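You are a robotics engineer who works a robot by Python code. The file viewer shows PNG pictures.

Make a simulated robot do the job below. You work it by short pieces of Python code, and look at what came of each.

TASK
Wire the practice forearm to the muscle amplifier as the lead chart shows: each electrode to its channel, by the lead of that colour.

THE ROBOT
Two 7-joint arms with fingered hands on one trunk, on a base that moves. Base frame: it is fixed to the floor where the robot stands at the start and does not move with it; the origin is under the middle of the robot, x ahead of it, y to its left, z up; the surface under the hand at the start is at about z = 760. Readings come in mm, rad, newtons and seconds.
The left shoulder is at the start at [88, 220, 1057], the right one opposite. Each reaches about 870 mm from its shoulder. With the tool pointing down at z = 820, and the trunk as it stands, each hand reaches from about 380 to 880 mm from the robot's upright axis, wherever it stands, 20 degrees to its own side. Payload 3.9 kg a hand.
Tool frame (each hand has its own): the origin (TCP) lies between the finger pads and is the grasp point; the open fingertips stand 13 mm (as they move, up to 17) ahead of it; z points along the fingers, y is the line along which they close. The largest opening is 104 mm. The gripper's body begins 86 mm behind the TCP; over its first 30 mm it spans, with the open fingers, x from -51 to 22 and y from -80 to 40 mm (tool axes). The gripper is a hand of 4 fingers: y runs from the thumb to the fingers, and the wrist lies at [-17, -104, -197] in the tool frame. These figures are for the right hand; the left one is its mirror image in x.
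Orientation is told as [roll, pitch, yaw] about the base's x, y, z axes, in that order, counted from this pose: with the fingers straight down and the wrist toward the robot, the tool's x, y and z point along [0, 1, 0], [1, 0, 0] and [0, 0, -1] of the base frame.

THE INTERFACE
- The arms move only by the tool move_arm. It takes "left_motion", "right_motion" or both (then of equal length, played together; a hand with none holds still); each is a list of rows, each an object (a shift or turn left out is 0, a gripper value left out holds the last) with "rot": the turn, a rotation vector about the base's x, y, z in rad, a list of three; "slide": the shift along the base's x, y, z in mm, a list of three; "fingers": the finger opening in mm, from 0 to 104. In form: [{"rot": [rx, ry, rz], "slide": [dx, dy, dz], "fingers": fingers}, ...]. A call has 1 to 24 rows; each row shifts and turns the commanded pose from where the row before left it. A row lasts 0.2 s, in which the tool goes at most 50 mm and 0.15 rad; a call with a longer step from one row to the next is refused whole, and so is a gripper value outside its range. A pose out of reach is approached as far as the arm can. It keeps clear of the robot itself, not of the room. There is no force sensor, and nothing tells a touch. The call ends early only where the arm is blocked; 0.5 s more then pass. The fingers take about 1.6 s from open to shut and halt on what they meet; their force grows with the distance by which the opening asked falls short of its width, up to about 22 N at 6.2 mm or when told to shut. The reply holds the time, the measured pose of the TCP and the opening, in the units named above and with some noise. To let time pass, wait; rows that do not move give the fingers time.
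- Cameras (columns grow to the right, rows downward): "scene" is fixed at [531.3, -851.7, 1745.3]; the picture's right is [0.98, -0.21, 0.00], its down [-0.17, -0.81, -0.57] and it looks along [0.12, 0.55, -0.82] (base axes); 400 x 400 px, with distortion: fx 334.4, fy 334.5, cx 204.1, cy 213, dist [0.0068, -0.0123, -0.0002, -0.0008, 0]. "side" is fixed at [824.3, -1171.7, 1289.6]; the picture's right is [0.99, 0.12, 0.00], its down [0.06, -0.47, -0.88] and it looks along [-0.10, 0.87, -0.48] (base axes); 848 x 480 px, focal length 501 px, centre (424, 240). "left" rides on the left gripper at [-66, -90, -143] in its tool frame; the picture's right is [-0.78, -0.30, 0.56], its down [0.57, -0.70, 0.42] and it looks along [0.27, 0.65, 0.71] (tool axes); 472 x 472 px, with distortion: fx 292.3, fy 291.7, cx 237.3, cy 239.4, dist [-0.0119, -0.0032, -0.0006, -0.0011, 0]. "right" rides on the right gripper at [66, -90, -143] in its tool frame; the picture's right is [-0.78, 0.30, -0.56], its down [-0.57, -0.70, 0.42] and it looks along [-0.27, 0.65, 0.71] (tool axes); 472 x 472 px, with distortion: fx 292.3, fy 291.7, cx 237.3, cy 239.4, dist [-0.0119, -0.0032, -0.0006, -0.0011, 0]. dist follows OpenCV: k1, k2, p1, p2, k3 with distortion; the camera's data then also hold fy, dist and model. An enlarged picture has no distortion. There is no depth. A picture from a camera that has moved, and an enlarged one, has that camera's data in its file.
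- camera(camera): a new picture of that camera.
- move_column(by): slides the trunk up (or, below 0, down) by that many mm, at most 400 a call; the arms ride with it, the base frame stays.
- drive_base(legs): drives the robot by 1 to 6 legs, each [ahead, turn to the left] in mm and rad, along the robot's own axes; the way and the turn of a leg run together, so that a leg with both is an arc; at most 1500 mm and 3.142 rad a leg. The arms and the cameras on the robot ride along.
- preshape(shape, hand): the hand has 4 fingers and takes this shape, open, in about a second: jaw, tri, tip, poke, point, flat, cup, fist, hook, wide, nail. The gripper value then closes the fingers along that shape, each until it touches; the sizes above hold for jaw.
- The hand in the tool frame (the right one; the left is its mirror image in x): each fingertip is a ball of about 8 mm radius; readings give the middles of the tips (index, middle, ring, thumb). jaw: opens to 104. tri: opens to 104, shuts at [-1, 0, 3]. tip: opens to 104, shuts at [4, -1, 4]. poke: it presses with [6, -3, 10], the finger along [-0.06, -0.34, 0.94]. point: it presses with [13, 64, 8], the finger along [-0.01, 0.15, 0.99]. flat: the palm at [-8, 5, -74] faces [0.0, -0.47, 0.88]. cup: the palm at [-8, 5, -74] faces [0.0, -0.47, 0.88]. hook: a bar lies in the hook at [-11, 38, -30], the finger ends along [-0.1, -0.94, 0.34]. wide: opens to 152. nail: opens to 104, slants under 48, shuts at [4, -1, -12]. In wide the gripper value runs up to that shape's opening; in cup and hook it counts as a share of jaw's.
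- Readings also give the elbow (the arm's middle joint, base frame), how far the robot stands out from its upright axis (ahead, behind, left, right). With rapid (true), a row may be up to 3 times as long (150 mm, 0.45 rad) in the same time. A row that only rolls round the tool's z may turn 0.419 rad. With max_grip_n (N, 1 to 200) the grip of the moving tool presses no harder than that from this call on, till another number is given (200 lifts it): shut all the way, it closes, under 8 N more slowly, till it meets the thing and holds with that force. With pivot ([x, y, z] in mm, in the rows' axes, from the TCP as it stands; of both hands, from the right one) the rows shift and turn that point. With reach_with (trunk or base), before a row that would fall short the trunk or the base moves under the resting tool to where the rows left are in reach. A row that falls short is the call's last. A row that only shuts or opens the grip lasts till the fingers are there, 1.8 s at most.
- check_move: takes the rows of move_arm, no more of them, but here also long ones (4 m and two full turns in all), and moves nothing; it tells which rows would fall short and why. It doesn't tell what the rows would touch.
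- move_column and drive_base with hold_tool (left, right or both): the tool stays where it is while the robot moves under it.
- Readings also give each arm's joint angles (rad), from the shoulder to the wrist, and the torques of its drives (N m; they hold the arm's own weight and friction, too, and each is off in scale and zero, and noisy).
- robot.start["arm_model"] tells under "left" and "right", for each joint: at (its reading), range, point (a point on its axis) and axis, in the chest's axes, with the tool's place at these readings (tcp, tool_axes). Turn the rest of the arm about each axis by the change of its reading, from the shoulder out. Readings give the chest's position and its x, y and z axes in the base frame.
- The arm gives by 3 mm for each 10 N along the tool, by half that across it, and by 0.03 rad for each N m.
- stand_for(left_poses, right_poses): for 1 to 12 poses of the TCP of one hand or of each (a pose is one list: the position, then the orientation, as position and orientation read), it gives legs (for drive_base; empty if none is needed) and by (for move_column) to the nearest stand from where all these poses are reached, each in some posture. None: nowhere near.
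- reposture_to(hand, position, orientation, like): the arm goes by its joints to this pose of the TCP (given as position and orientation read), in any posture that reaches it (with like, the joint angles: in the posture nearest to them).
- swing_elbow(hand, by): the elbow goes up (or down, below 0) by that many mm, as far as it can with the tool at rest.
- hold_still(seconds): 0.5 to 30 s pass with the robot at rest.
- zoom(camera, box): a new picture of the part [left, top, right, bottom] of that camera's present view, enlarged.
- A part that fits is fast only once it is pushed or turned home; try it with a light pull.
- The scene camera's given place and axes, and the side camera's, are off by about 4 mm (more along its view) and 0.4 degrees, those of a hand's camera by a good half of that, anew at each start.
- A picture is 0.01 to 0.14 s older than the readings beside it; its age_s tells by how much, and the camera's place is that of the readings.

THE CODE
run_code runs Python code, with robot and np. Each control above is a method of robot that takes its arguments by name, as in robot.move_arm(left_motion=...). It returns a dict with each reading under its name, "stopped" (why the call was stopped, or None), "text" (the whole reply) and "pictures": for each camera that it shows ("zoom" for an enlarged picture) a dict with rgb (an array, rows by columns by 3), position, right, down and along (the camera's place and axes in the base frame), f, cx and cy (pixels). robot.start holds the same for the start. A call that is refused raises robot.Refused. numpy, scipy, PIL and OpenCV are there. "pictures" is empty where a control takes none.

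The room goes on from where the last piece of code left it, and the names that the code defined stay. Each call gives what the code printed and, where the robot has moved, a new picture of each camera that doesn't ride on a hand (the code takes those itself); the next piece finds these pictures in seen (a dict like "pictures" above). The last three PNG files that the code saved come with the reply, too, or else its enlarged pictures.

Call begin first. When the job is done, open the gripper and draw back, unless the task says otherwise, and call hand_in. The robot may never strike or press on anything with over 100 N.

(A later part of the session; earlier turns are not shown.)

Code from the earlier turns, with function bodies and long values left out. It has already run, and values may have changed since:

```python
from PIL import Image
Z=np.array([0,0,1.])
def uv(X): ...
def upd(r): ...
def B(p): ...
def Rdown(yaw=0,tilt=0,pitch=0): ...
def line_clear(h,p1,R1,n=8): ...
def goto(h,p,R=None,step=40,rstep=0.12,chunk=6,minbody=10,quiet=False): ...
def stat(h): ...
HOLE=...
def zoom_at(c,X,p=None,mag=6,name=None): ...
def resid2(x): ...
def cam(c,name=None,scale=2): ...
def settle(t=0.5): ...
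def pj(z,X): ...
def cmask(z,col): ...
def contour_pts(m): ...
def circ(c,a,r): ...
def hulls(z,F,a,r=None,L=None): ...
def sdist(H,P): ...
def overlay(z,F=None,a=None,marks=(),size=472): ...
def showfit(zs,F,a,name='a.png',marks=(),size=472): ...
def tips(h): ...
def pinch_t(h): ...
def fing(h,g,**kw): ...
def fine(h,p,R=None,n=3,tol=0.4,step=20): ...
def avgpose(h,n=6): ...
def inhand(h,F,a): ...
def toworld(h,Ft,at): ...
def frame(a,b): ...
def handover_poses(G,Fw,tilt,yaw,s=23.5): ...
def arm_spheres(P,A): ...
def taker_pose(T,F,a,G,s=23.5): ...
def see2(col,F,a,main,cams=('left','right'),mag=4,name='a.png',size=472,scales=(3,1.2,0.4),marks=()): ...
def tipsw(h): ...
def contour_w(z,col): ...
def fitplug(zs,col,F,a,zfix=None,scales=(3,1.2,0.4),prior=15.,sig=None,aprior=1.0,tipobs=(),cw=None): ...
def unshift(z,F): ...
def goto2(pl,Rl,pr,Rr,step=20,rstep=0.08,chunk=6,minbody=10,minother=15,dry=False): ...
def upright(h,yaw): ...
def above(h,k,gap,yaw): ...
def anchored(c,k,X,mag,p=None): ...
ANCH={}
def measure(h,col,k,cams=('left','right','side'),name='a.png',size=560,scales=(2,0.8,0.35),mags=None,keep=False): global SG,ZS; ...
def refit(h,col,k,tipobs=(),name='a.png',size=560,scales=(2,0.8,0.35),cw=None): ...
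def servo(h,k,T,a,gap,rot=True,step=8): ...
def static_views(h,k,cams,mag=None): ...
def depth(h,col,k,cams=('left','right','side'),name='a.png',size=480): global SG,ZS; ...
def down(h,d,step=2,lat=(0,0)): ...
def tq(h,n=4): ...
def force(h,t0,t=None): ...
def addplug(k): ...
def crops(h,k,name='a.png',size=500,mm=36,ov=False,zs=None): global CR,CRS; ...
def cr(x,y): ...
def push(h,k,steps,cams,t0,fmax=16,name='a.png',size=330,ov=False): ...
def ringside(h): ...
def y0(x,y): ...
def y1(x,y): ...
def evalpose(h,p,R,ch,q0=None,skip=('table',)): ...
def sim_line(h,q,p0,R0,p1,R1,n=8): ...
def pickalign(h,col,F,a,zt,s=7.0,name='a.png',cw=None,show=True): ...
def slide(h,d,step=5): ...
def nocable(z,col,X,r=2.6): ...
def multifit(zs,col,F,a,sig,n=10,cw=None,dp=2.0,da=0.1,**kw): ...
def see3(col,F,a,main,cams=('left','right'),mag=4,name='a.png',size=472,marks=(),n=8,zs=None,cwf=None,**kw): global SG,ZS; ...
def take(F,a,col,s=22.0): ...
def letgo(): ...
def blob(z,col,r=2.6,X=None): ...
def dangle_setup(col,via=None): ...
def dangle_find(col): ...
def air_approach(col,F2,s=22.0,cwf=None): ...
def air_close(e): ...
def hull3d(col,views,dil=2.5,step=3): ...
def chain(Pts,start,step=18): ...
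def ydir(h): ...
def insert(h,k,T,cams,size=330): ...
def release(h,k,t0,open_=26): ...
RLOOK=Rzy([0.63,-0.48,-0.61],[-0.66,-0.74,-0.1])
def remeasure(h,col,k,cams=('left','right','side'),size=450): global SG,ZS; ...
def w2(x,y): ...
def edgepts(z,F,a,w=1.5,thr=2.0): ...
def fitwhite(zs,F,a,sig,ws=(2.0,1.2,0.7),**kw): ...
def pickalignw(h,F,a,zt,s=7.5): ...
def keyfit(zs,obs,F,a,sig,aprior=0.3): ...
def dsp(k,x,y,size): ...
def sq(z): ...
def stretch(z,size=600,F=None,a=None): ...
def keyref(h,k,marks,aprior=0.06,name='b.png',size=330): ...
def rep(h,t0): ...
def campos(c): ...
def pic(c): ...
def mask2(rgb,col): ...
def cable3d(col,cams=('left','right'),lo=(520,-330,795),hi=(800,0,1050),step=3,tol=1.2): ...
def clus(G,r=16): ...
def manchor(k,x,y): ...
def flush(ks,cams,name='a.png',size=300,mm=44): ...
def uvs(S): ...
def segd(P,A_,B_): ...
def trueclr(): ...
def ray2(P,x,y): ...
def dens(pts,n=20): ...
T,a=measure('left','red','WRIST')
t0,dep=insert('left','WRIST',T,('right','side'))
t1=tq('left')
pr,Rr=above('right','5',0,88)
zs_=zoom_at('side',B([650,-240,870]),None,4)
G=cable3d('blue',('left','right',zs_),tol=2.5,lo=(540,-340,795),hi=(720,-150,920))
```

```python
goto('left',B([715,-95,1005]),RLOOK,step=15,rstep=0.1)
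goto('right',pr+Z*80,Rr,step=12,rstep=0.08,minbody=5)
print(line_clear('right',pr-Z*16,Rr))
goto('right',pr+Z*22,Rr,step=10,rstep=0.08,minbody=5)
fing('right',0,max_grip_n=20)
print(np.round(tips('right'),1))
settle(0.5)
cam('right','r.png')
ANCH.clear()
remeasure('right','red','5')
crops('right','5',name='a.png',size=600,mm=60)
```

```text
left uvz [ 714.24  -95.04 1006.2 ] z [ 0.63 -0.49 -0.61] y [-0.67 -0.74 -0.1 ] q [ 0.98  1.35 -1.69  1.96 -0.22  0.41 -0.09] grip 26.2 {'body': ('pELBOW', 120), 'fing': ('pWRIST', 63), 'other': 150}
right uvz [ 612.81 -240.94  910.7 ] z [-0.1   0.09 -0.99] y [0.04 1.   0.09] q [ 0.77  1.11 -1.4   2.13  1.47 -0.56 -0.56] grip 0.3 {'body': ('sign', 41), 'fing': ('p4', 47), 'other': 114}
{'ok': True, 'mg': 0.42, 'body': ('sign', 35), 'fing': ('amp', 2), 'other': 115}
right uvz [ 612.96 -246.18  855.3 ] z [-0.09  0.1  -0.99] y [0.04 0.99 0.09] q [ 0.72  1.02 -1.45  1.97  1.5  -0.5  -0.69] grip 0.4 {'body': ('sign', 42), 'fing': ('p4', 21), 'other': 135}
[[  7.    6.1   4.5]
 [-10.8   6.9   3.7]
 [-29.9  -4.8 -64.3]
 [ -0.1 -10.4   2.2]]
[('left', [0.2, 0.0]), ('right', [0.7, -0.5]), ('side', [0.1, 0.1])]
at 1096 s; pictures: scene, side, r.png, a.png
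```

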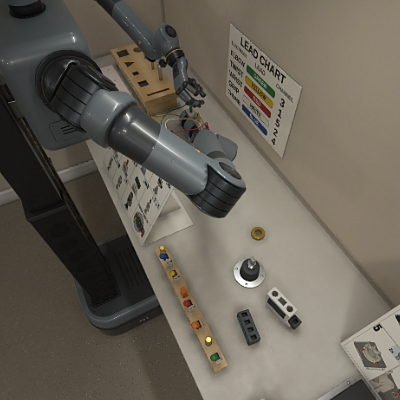

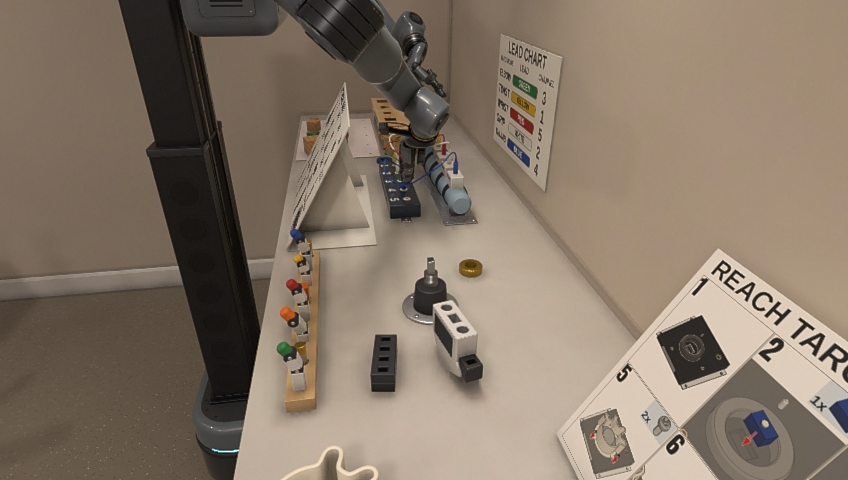

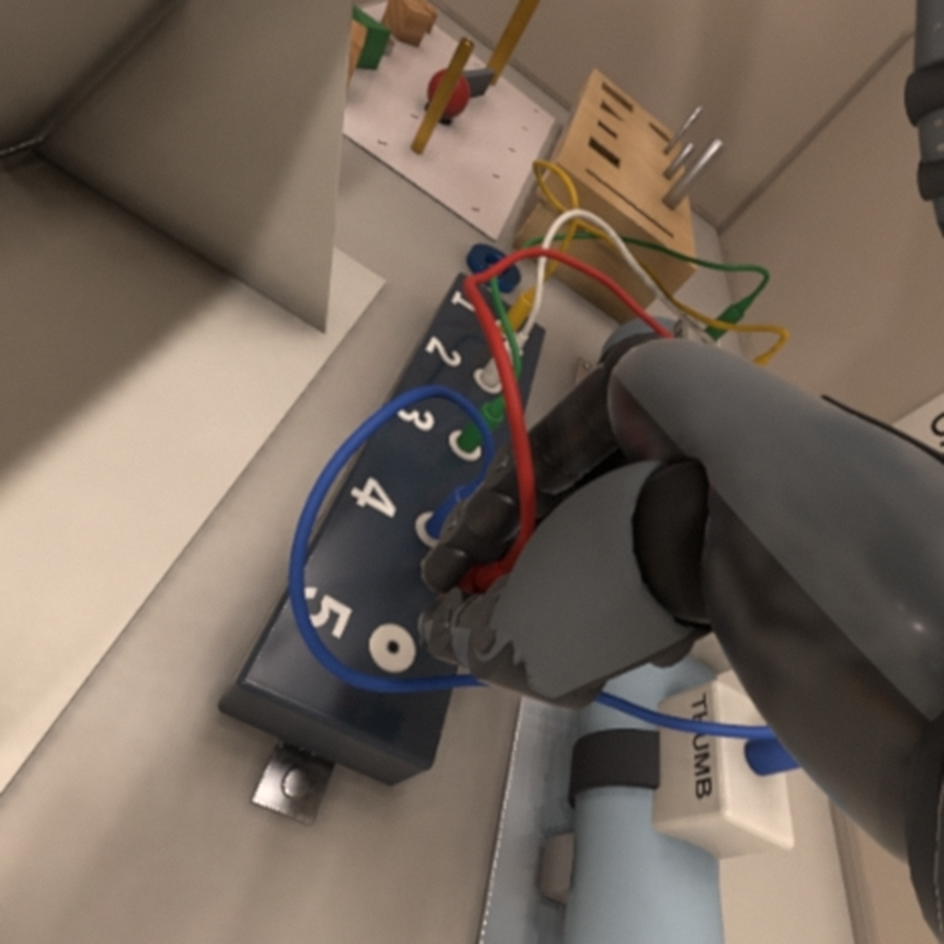

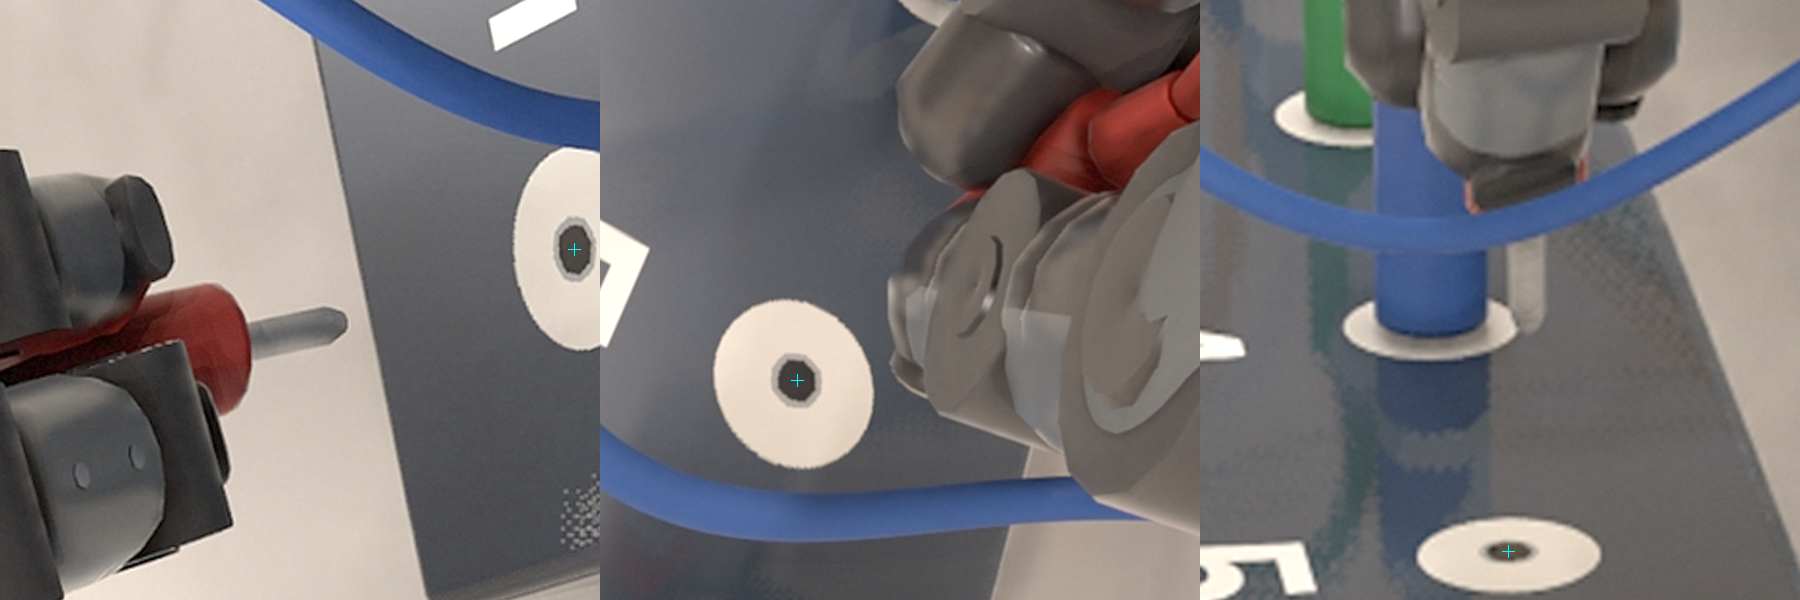

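```python
T,a=keyref('right','5',[('tip',331,325),('tip',1527,316),('front',1528,202)])
servo('right','5',T,a,6,True)
stat('right')
remeasure('right','red','5')
crops('right','5',name='a.png',size=560,mm=44,ov=False)
```

```text
key resid [-0.  -0.   0.1  0.  -0.1 -0. ]
tip-hole [ 1.98 -1.94 24.47] axis [-0.01  0.01 -1.  ] inhand [-4.96 -0.21 20.24] [-0.09 -0.08  0.99]
cmd [ -2.37   2.23 -18.5 ] read [ -1.2    2.33 -21.3 ]
right uvz [ 611.86 -244.2   834.2 ] z [-0.09  0.09 -0.99] y [0.04 1.   0.09] q [ 0.7   0.98 -1.46  1.92  1.46 -0.48 -0.69] grip 0.9 {'body': ('strut2', 47), 'fing': ('p4', 13), 'other': 140}
[('left', [0.3, 0.1]), ('right', False), ('side', [0.1, 0.1])]
at 1098 s; pictures: scene, side, b.png, a.png
```

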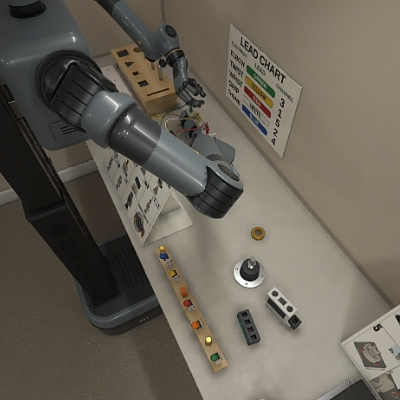

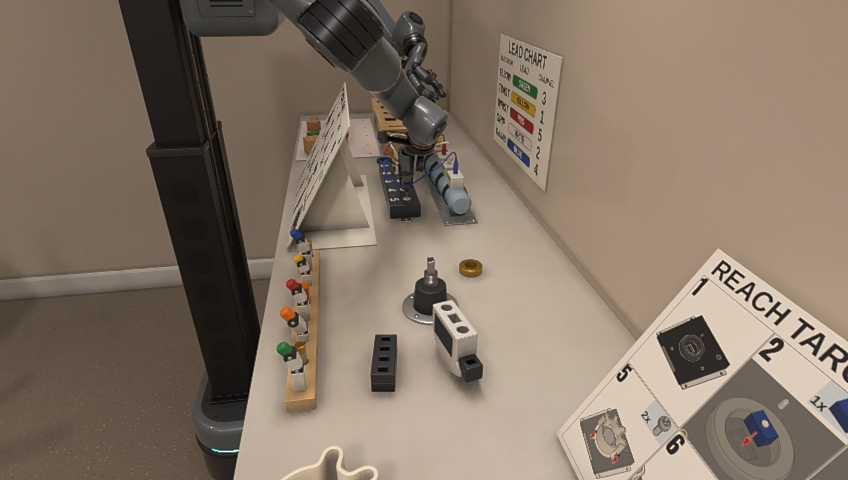

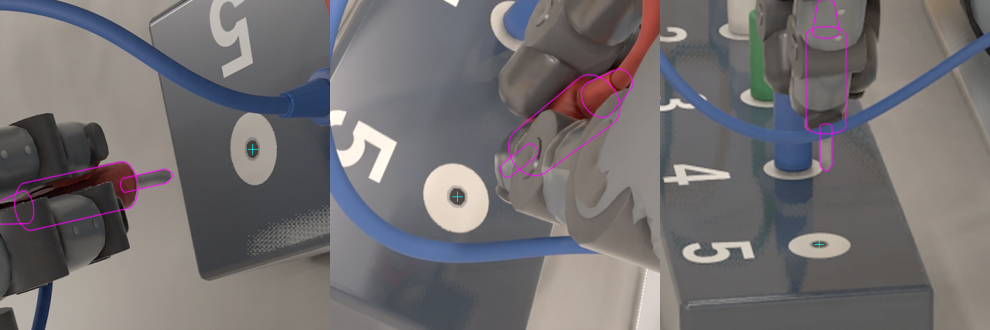

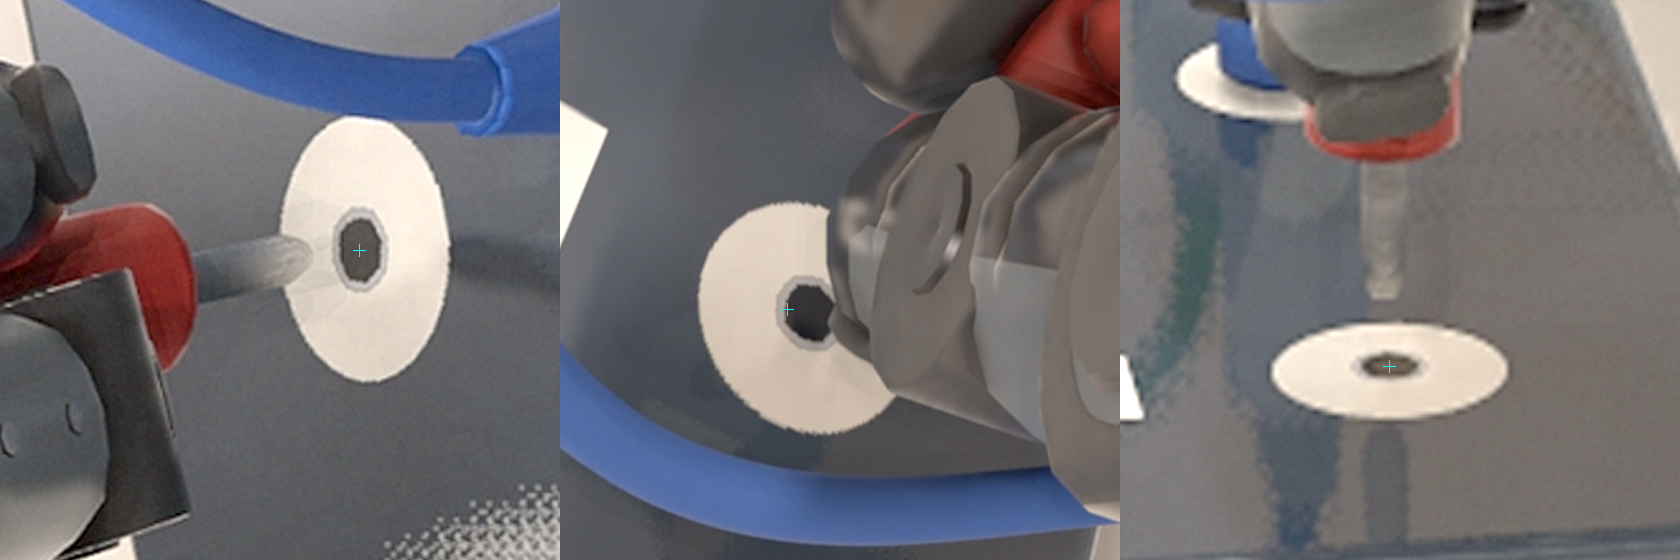

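```python
manchor('5',811,313)
T,a=keyref('right','5',[('tip',292,259),('tip',1384,281),('front',1383,138)])
crops('right','5',name='a.png',size=560,mm=44,ov=True)
```

```text
anchor shift mm [1.93 0.35]
key resid [ 0.   0.  -0.   0.   0.  -0.1]
tip-hole [-0.16  1.23  4.93] axis [-0.01  0.01 -1.  ] inhand [-3.65  0.86 18.69] [-0.09 -0.08  0.99]
at 1098 s; pictures: b.png, a.png
```

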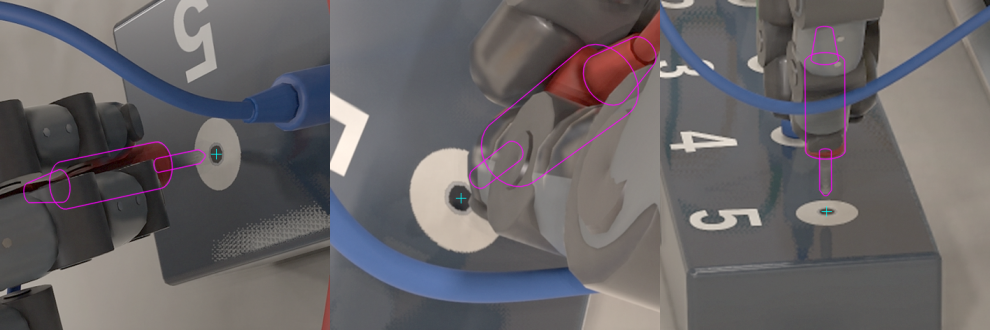

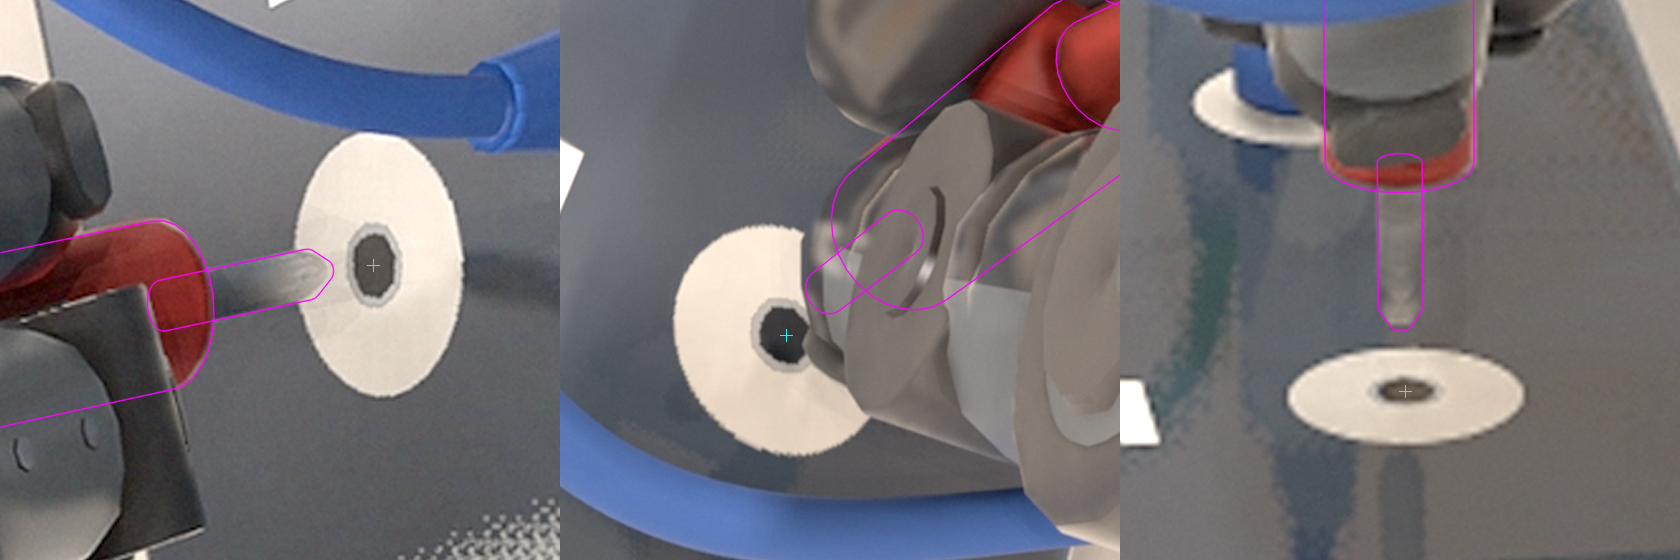

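```python
servo('right','5',T,a,4.5,False)
remeasure('right','red','5')
crops('right','5',name='a.png',size=560,mm=44,ov=False)
```

```text
cmd [ 0.16 -1.23 -0.43] read [-1.78 -0.73  1.6 ]
[('left', [0.3, 0.1]), ('right', False), ('side', [0.1, 0.1])]
at 1099 s; pictures: scene, side, a.png
```

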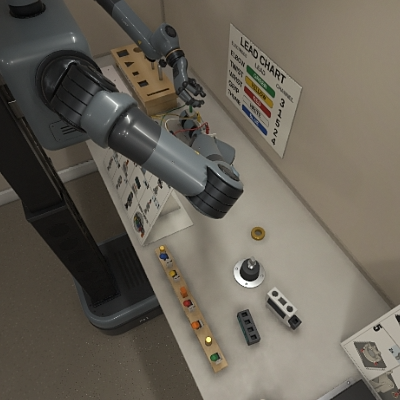

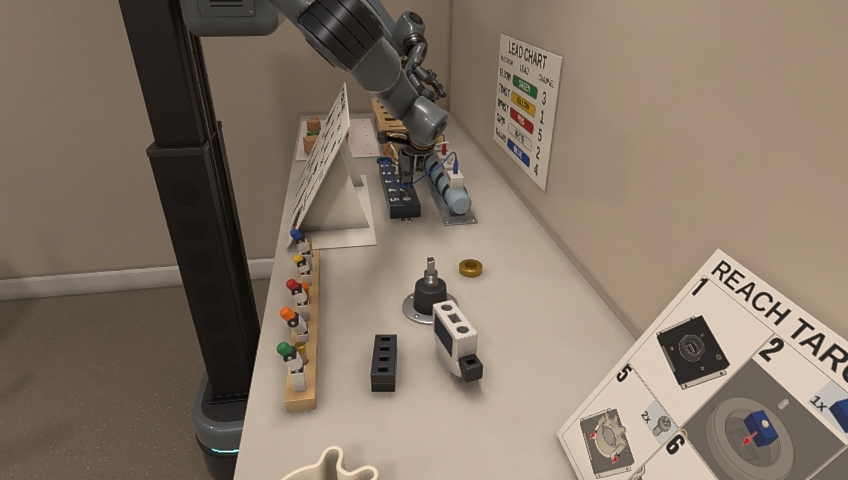

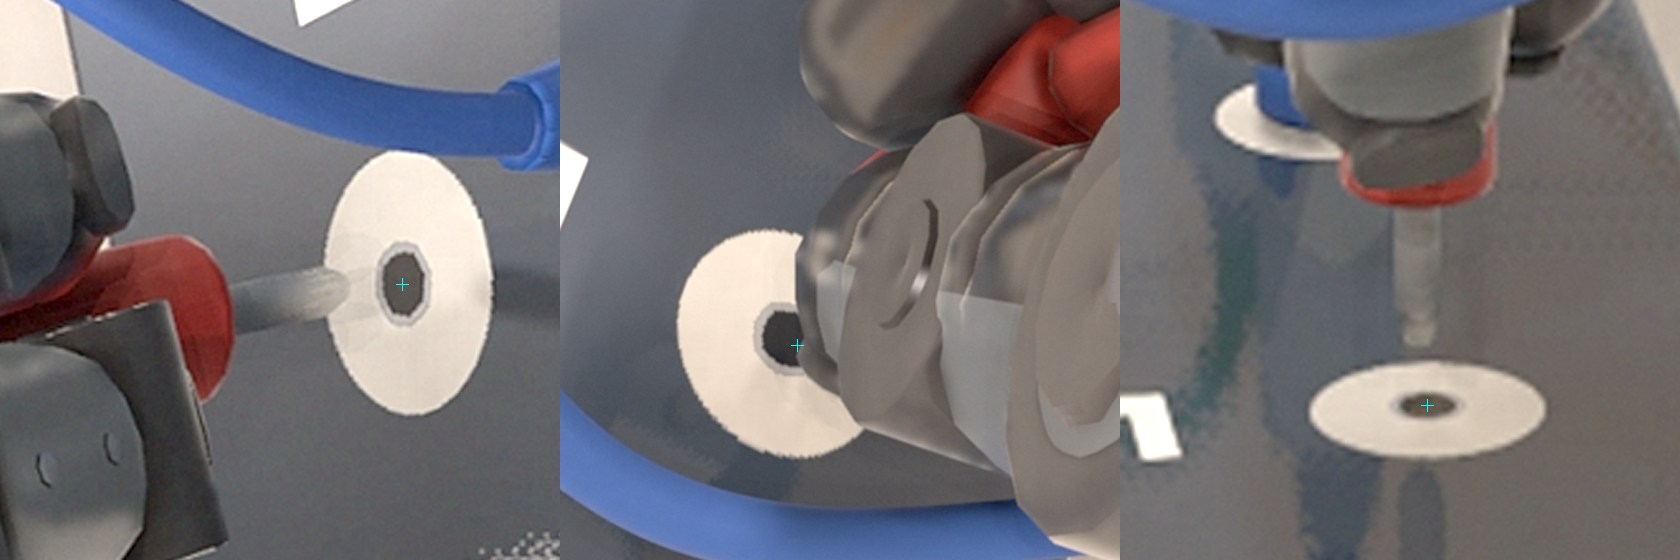

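```python
T,a=keyref('right','5',[('tip',329,290),('tip',1419,327),('front',1418,184)])
e_=uv(T)-HOLE['5']; print(e_)
if np.hypot(*e_[:2])<1.2:
    servo('right','5',T,a,4.0,False)
    t0,dep=insert('right','5',B(HOLE['5'])+Z*4.0,('left','side'))
    stat('right'); print(np.round(tips('right'),1))
```

```text
key resid [ 0.   0.  -0.1  0.  -0.  -0. ]
tip-hole [-0.53  0.4   4.77] axis [-0.01  0.02 -1.  ] inhand [-5.22  0.51 20.3 ] [-0.09 -0.07  0.99]
[-0.53  0.4   4.77]
cmd [ 0.53 -0.4  -0.77] read [ 1.94 -0.15 -1.7 ]
cmd depth 3.0 z 828.5 F [ 0.17  0.69 -0.81] grip 0.9
cmd depth 6.0 z 824.9 F [0.29 0.99 1.06] grip 0.3
cmd depth 13.0 z 820.1 F [ 0.06 -0.55  6.04] grip 0.3
cmd depth 17.0 z 815.6 F [-1.2  -0.88  8.15] grip 0.4
cmd depth 20.0 z 814.1 F [-0.19 -0.13  9.94] grip 0.4
cmd depth 22.0 z 813.8 F [-1.29 -0.6  13.6 ] grip 0.4
right uvz [ 612.01 -245.49  813.8 ] z [-0.08  0.1  -0.99] y [0.04 0.99 0.09] q [ 0.68  0.93 -1.46  1.85  1.5  -0.46 -0.77] grip 0.4 {'body': ('p4', 41), 'fing': ('amp', 2), 'other': 151}
[[  6.4   4.1   2.9]
 [-10.8   9.    3.8]
 [-29.9  -4.8 -64.3]
 [ -0.9  -8.5   2. ]]
at 1109 s; pictures: scene, side, b.png, a.png
```

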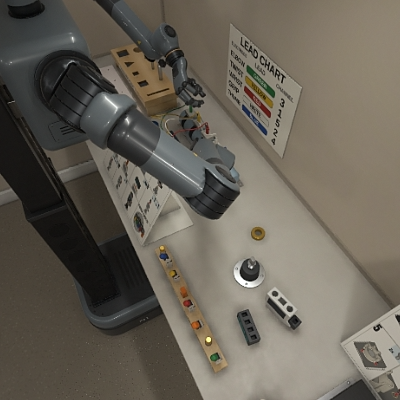

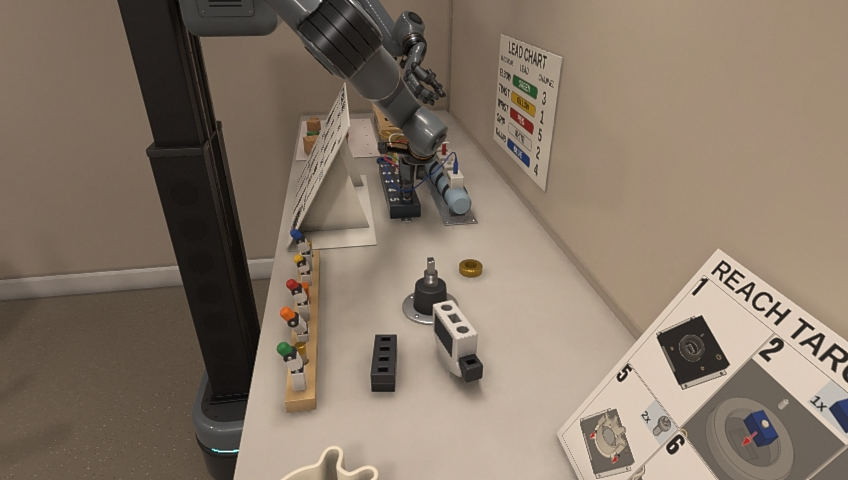

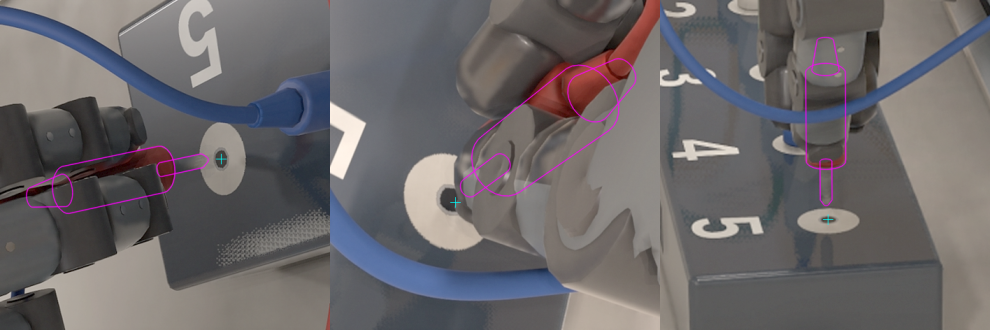

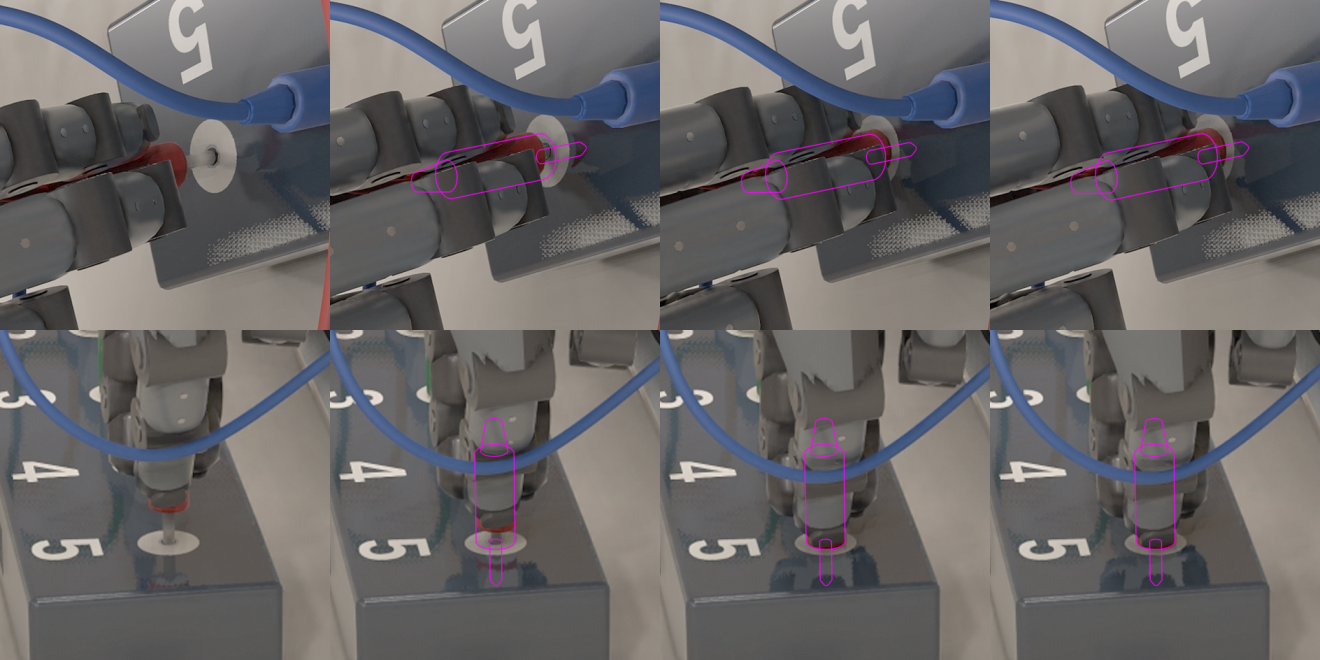

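```python
release('right','5',t0,22)
t1=tq('right')
slide('right',B([4,0,25])); rep('right',t1)
cam('left','l.png')
slide('right',B([8,0,25])); rep('right',t1)
cam('right','r.png'); cam('left','l2.png')
```

```text
unloaded [-0.85 -0.21 -1.45] pull [-1.28 -0.86 -0.87] z 816.0
[ 615.1 -245.9  839.4] [ 0.  -0.  -0.6] [[8.3, 19.2, 3.6], [-11.1, 19.8, 4.8], [-0.9, -20.1, 3.2]]
[ 624.  -245.5  864.8] [-0.3  0.2 -1.1] [[8.3, 19.2, 3.6], [-11.1, 19.8, 4.8], [-0.9, -20.1, 3.2]]
at 1121 s; pictures: scene, side, l.png, r.png, l2.png
```

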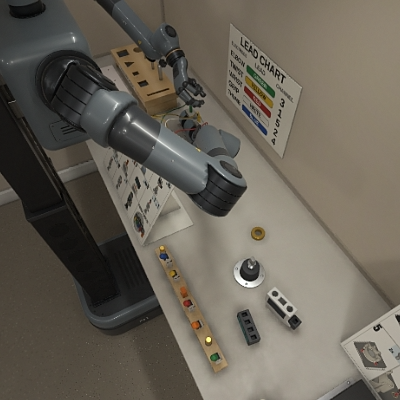

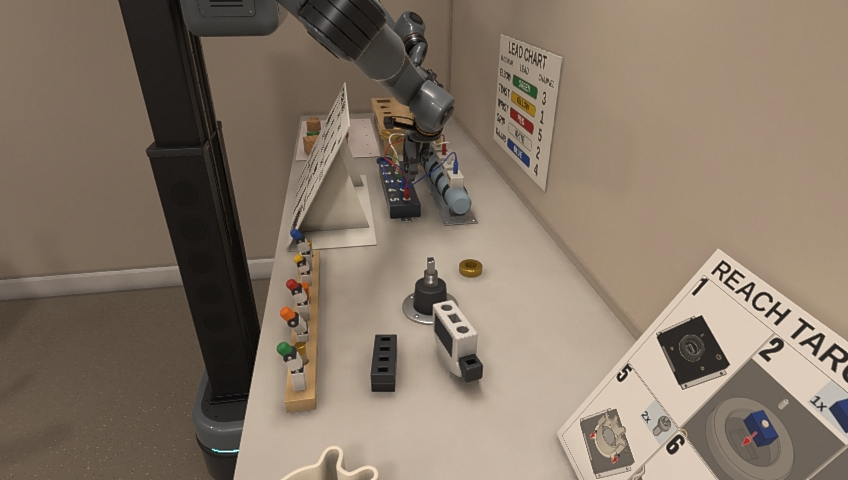

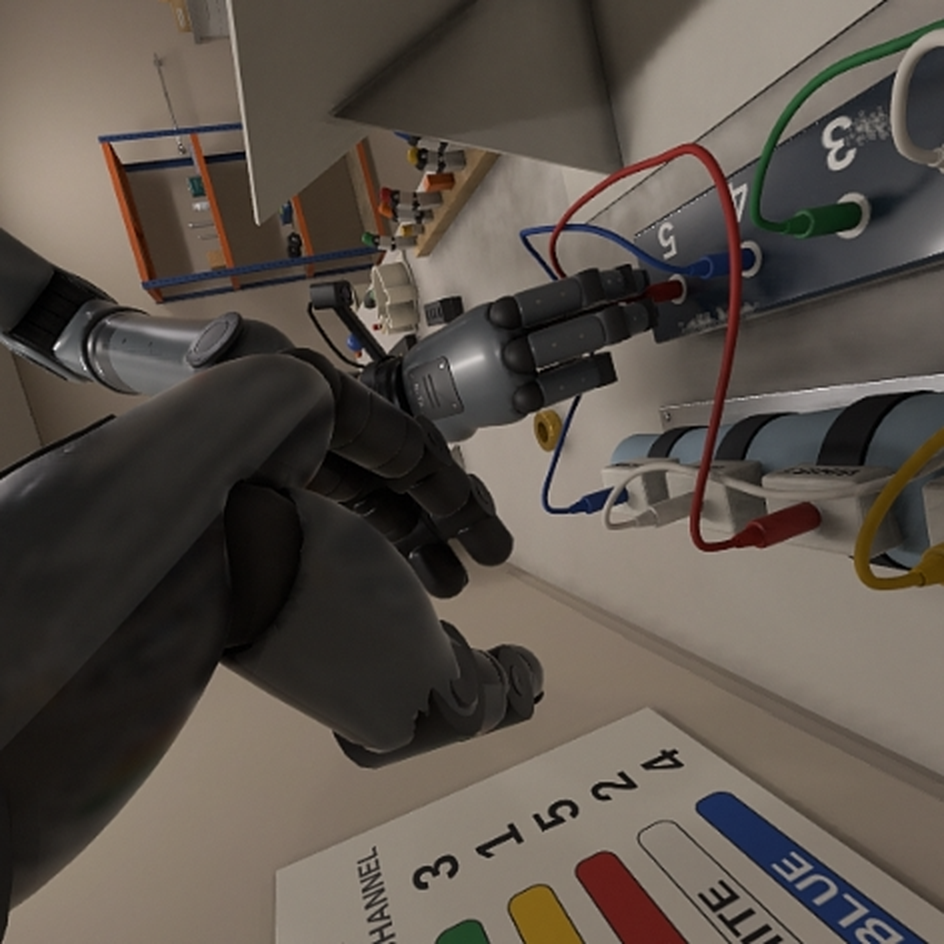

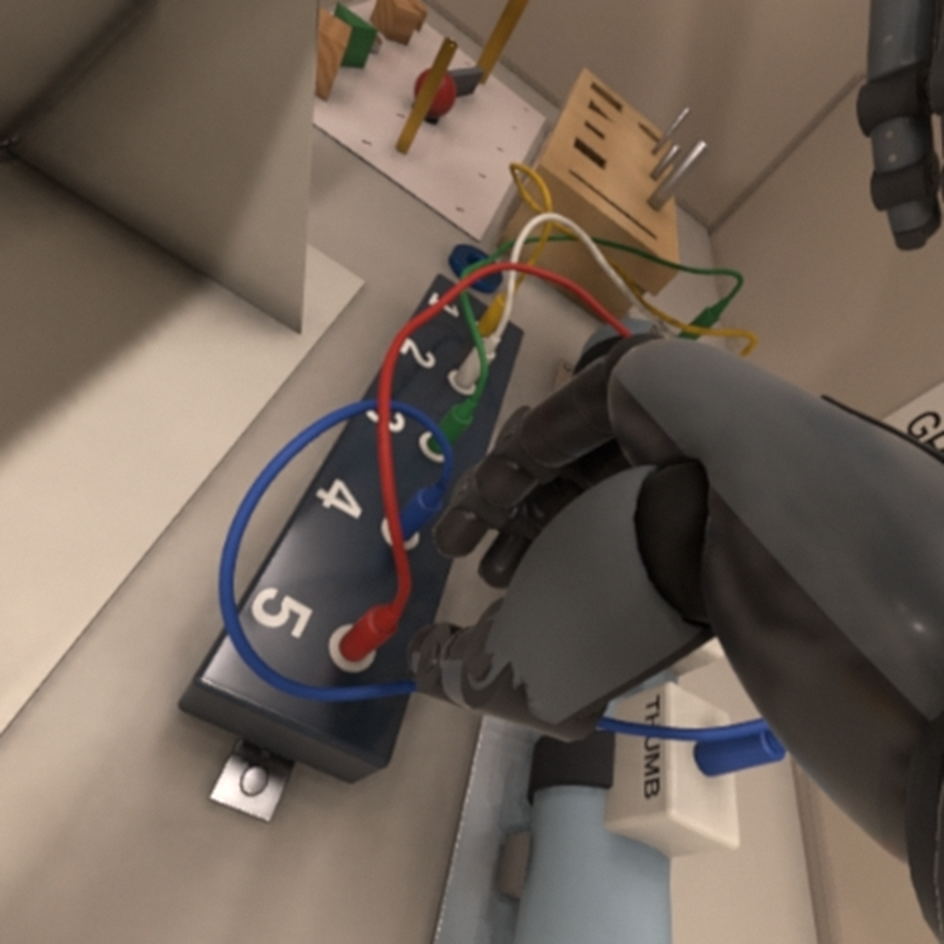

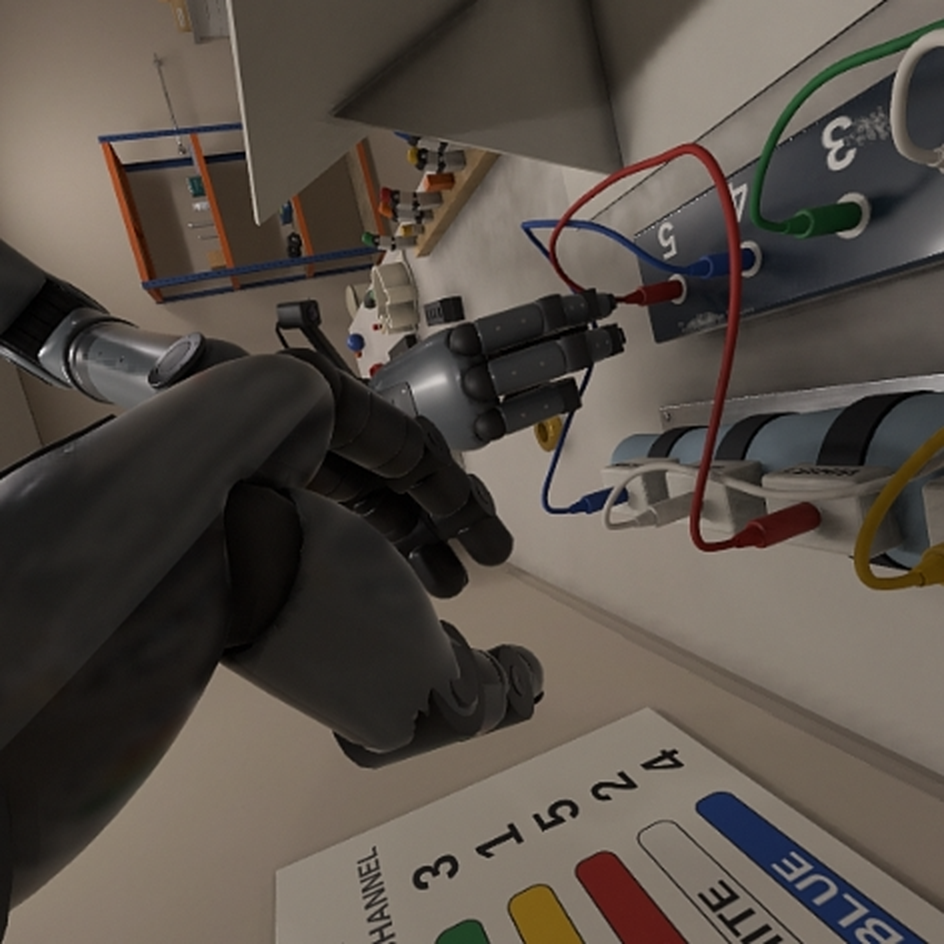

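```python
slide('right',B([6,0,90])); rep('right',t1)
addplug('5')
goto('right',B([640,-380,985]),Rdown(70,10),step=20,rstep=0.1)
settle(0.5)
flush(['1','2','3','4','5'],['side','left','right'],name='a.png',size=330)
flush(['ELBOW','TWIST','WRIST','GRIP','THUMB'],['side','left','right'],name='b.png',size=330)
cam('right','r.png')
```

```text
[ 629.9 -246.5  955.5] [-1.   0.  -0.4] [[8.3, 19.2, 3.6], [-11.1, 19.8, 4.8], [-0.9, -20.1, 3.2]]
right uvz [ 638.43 -380.73  984.  ] z [-0.17  0.06 -0.98] y [ 0.34  0.94 -0.  ] q [ 0.78  1.55 -1.24  2.24  1.85 -0.62 -0.6 ] grip 22.7 {'body': ('sign', 116), 'fing': ('pTHUMB', 125), 'other': 240}
at 1129 s; pictures: scene, side, a.png, b.png, r.png
```

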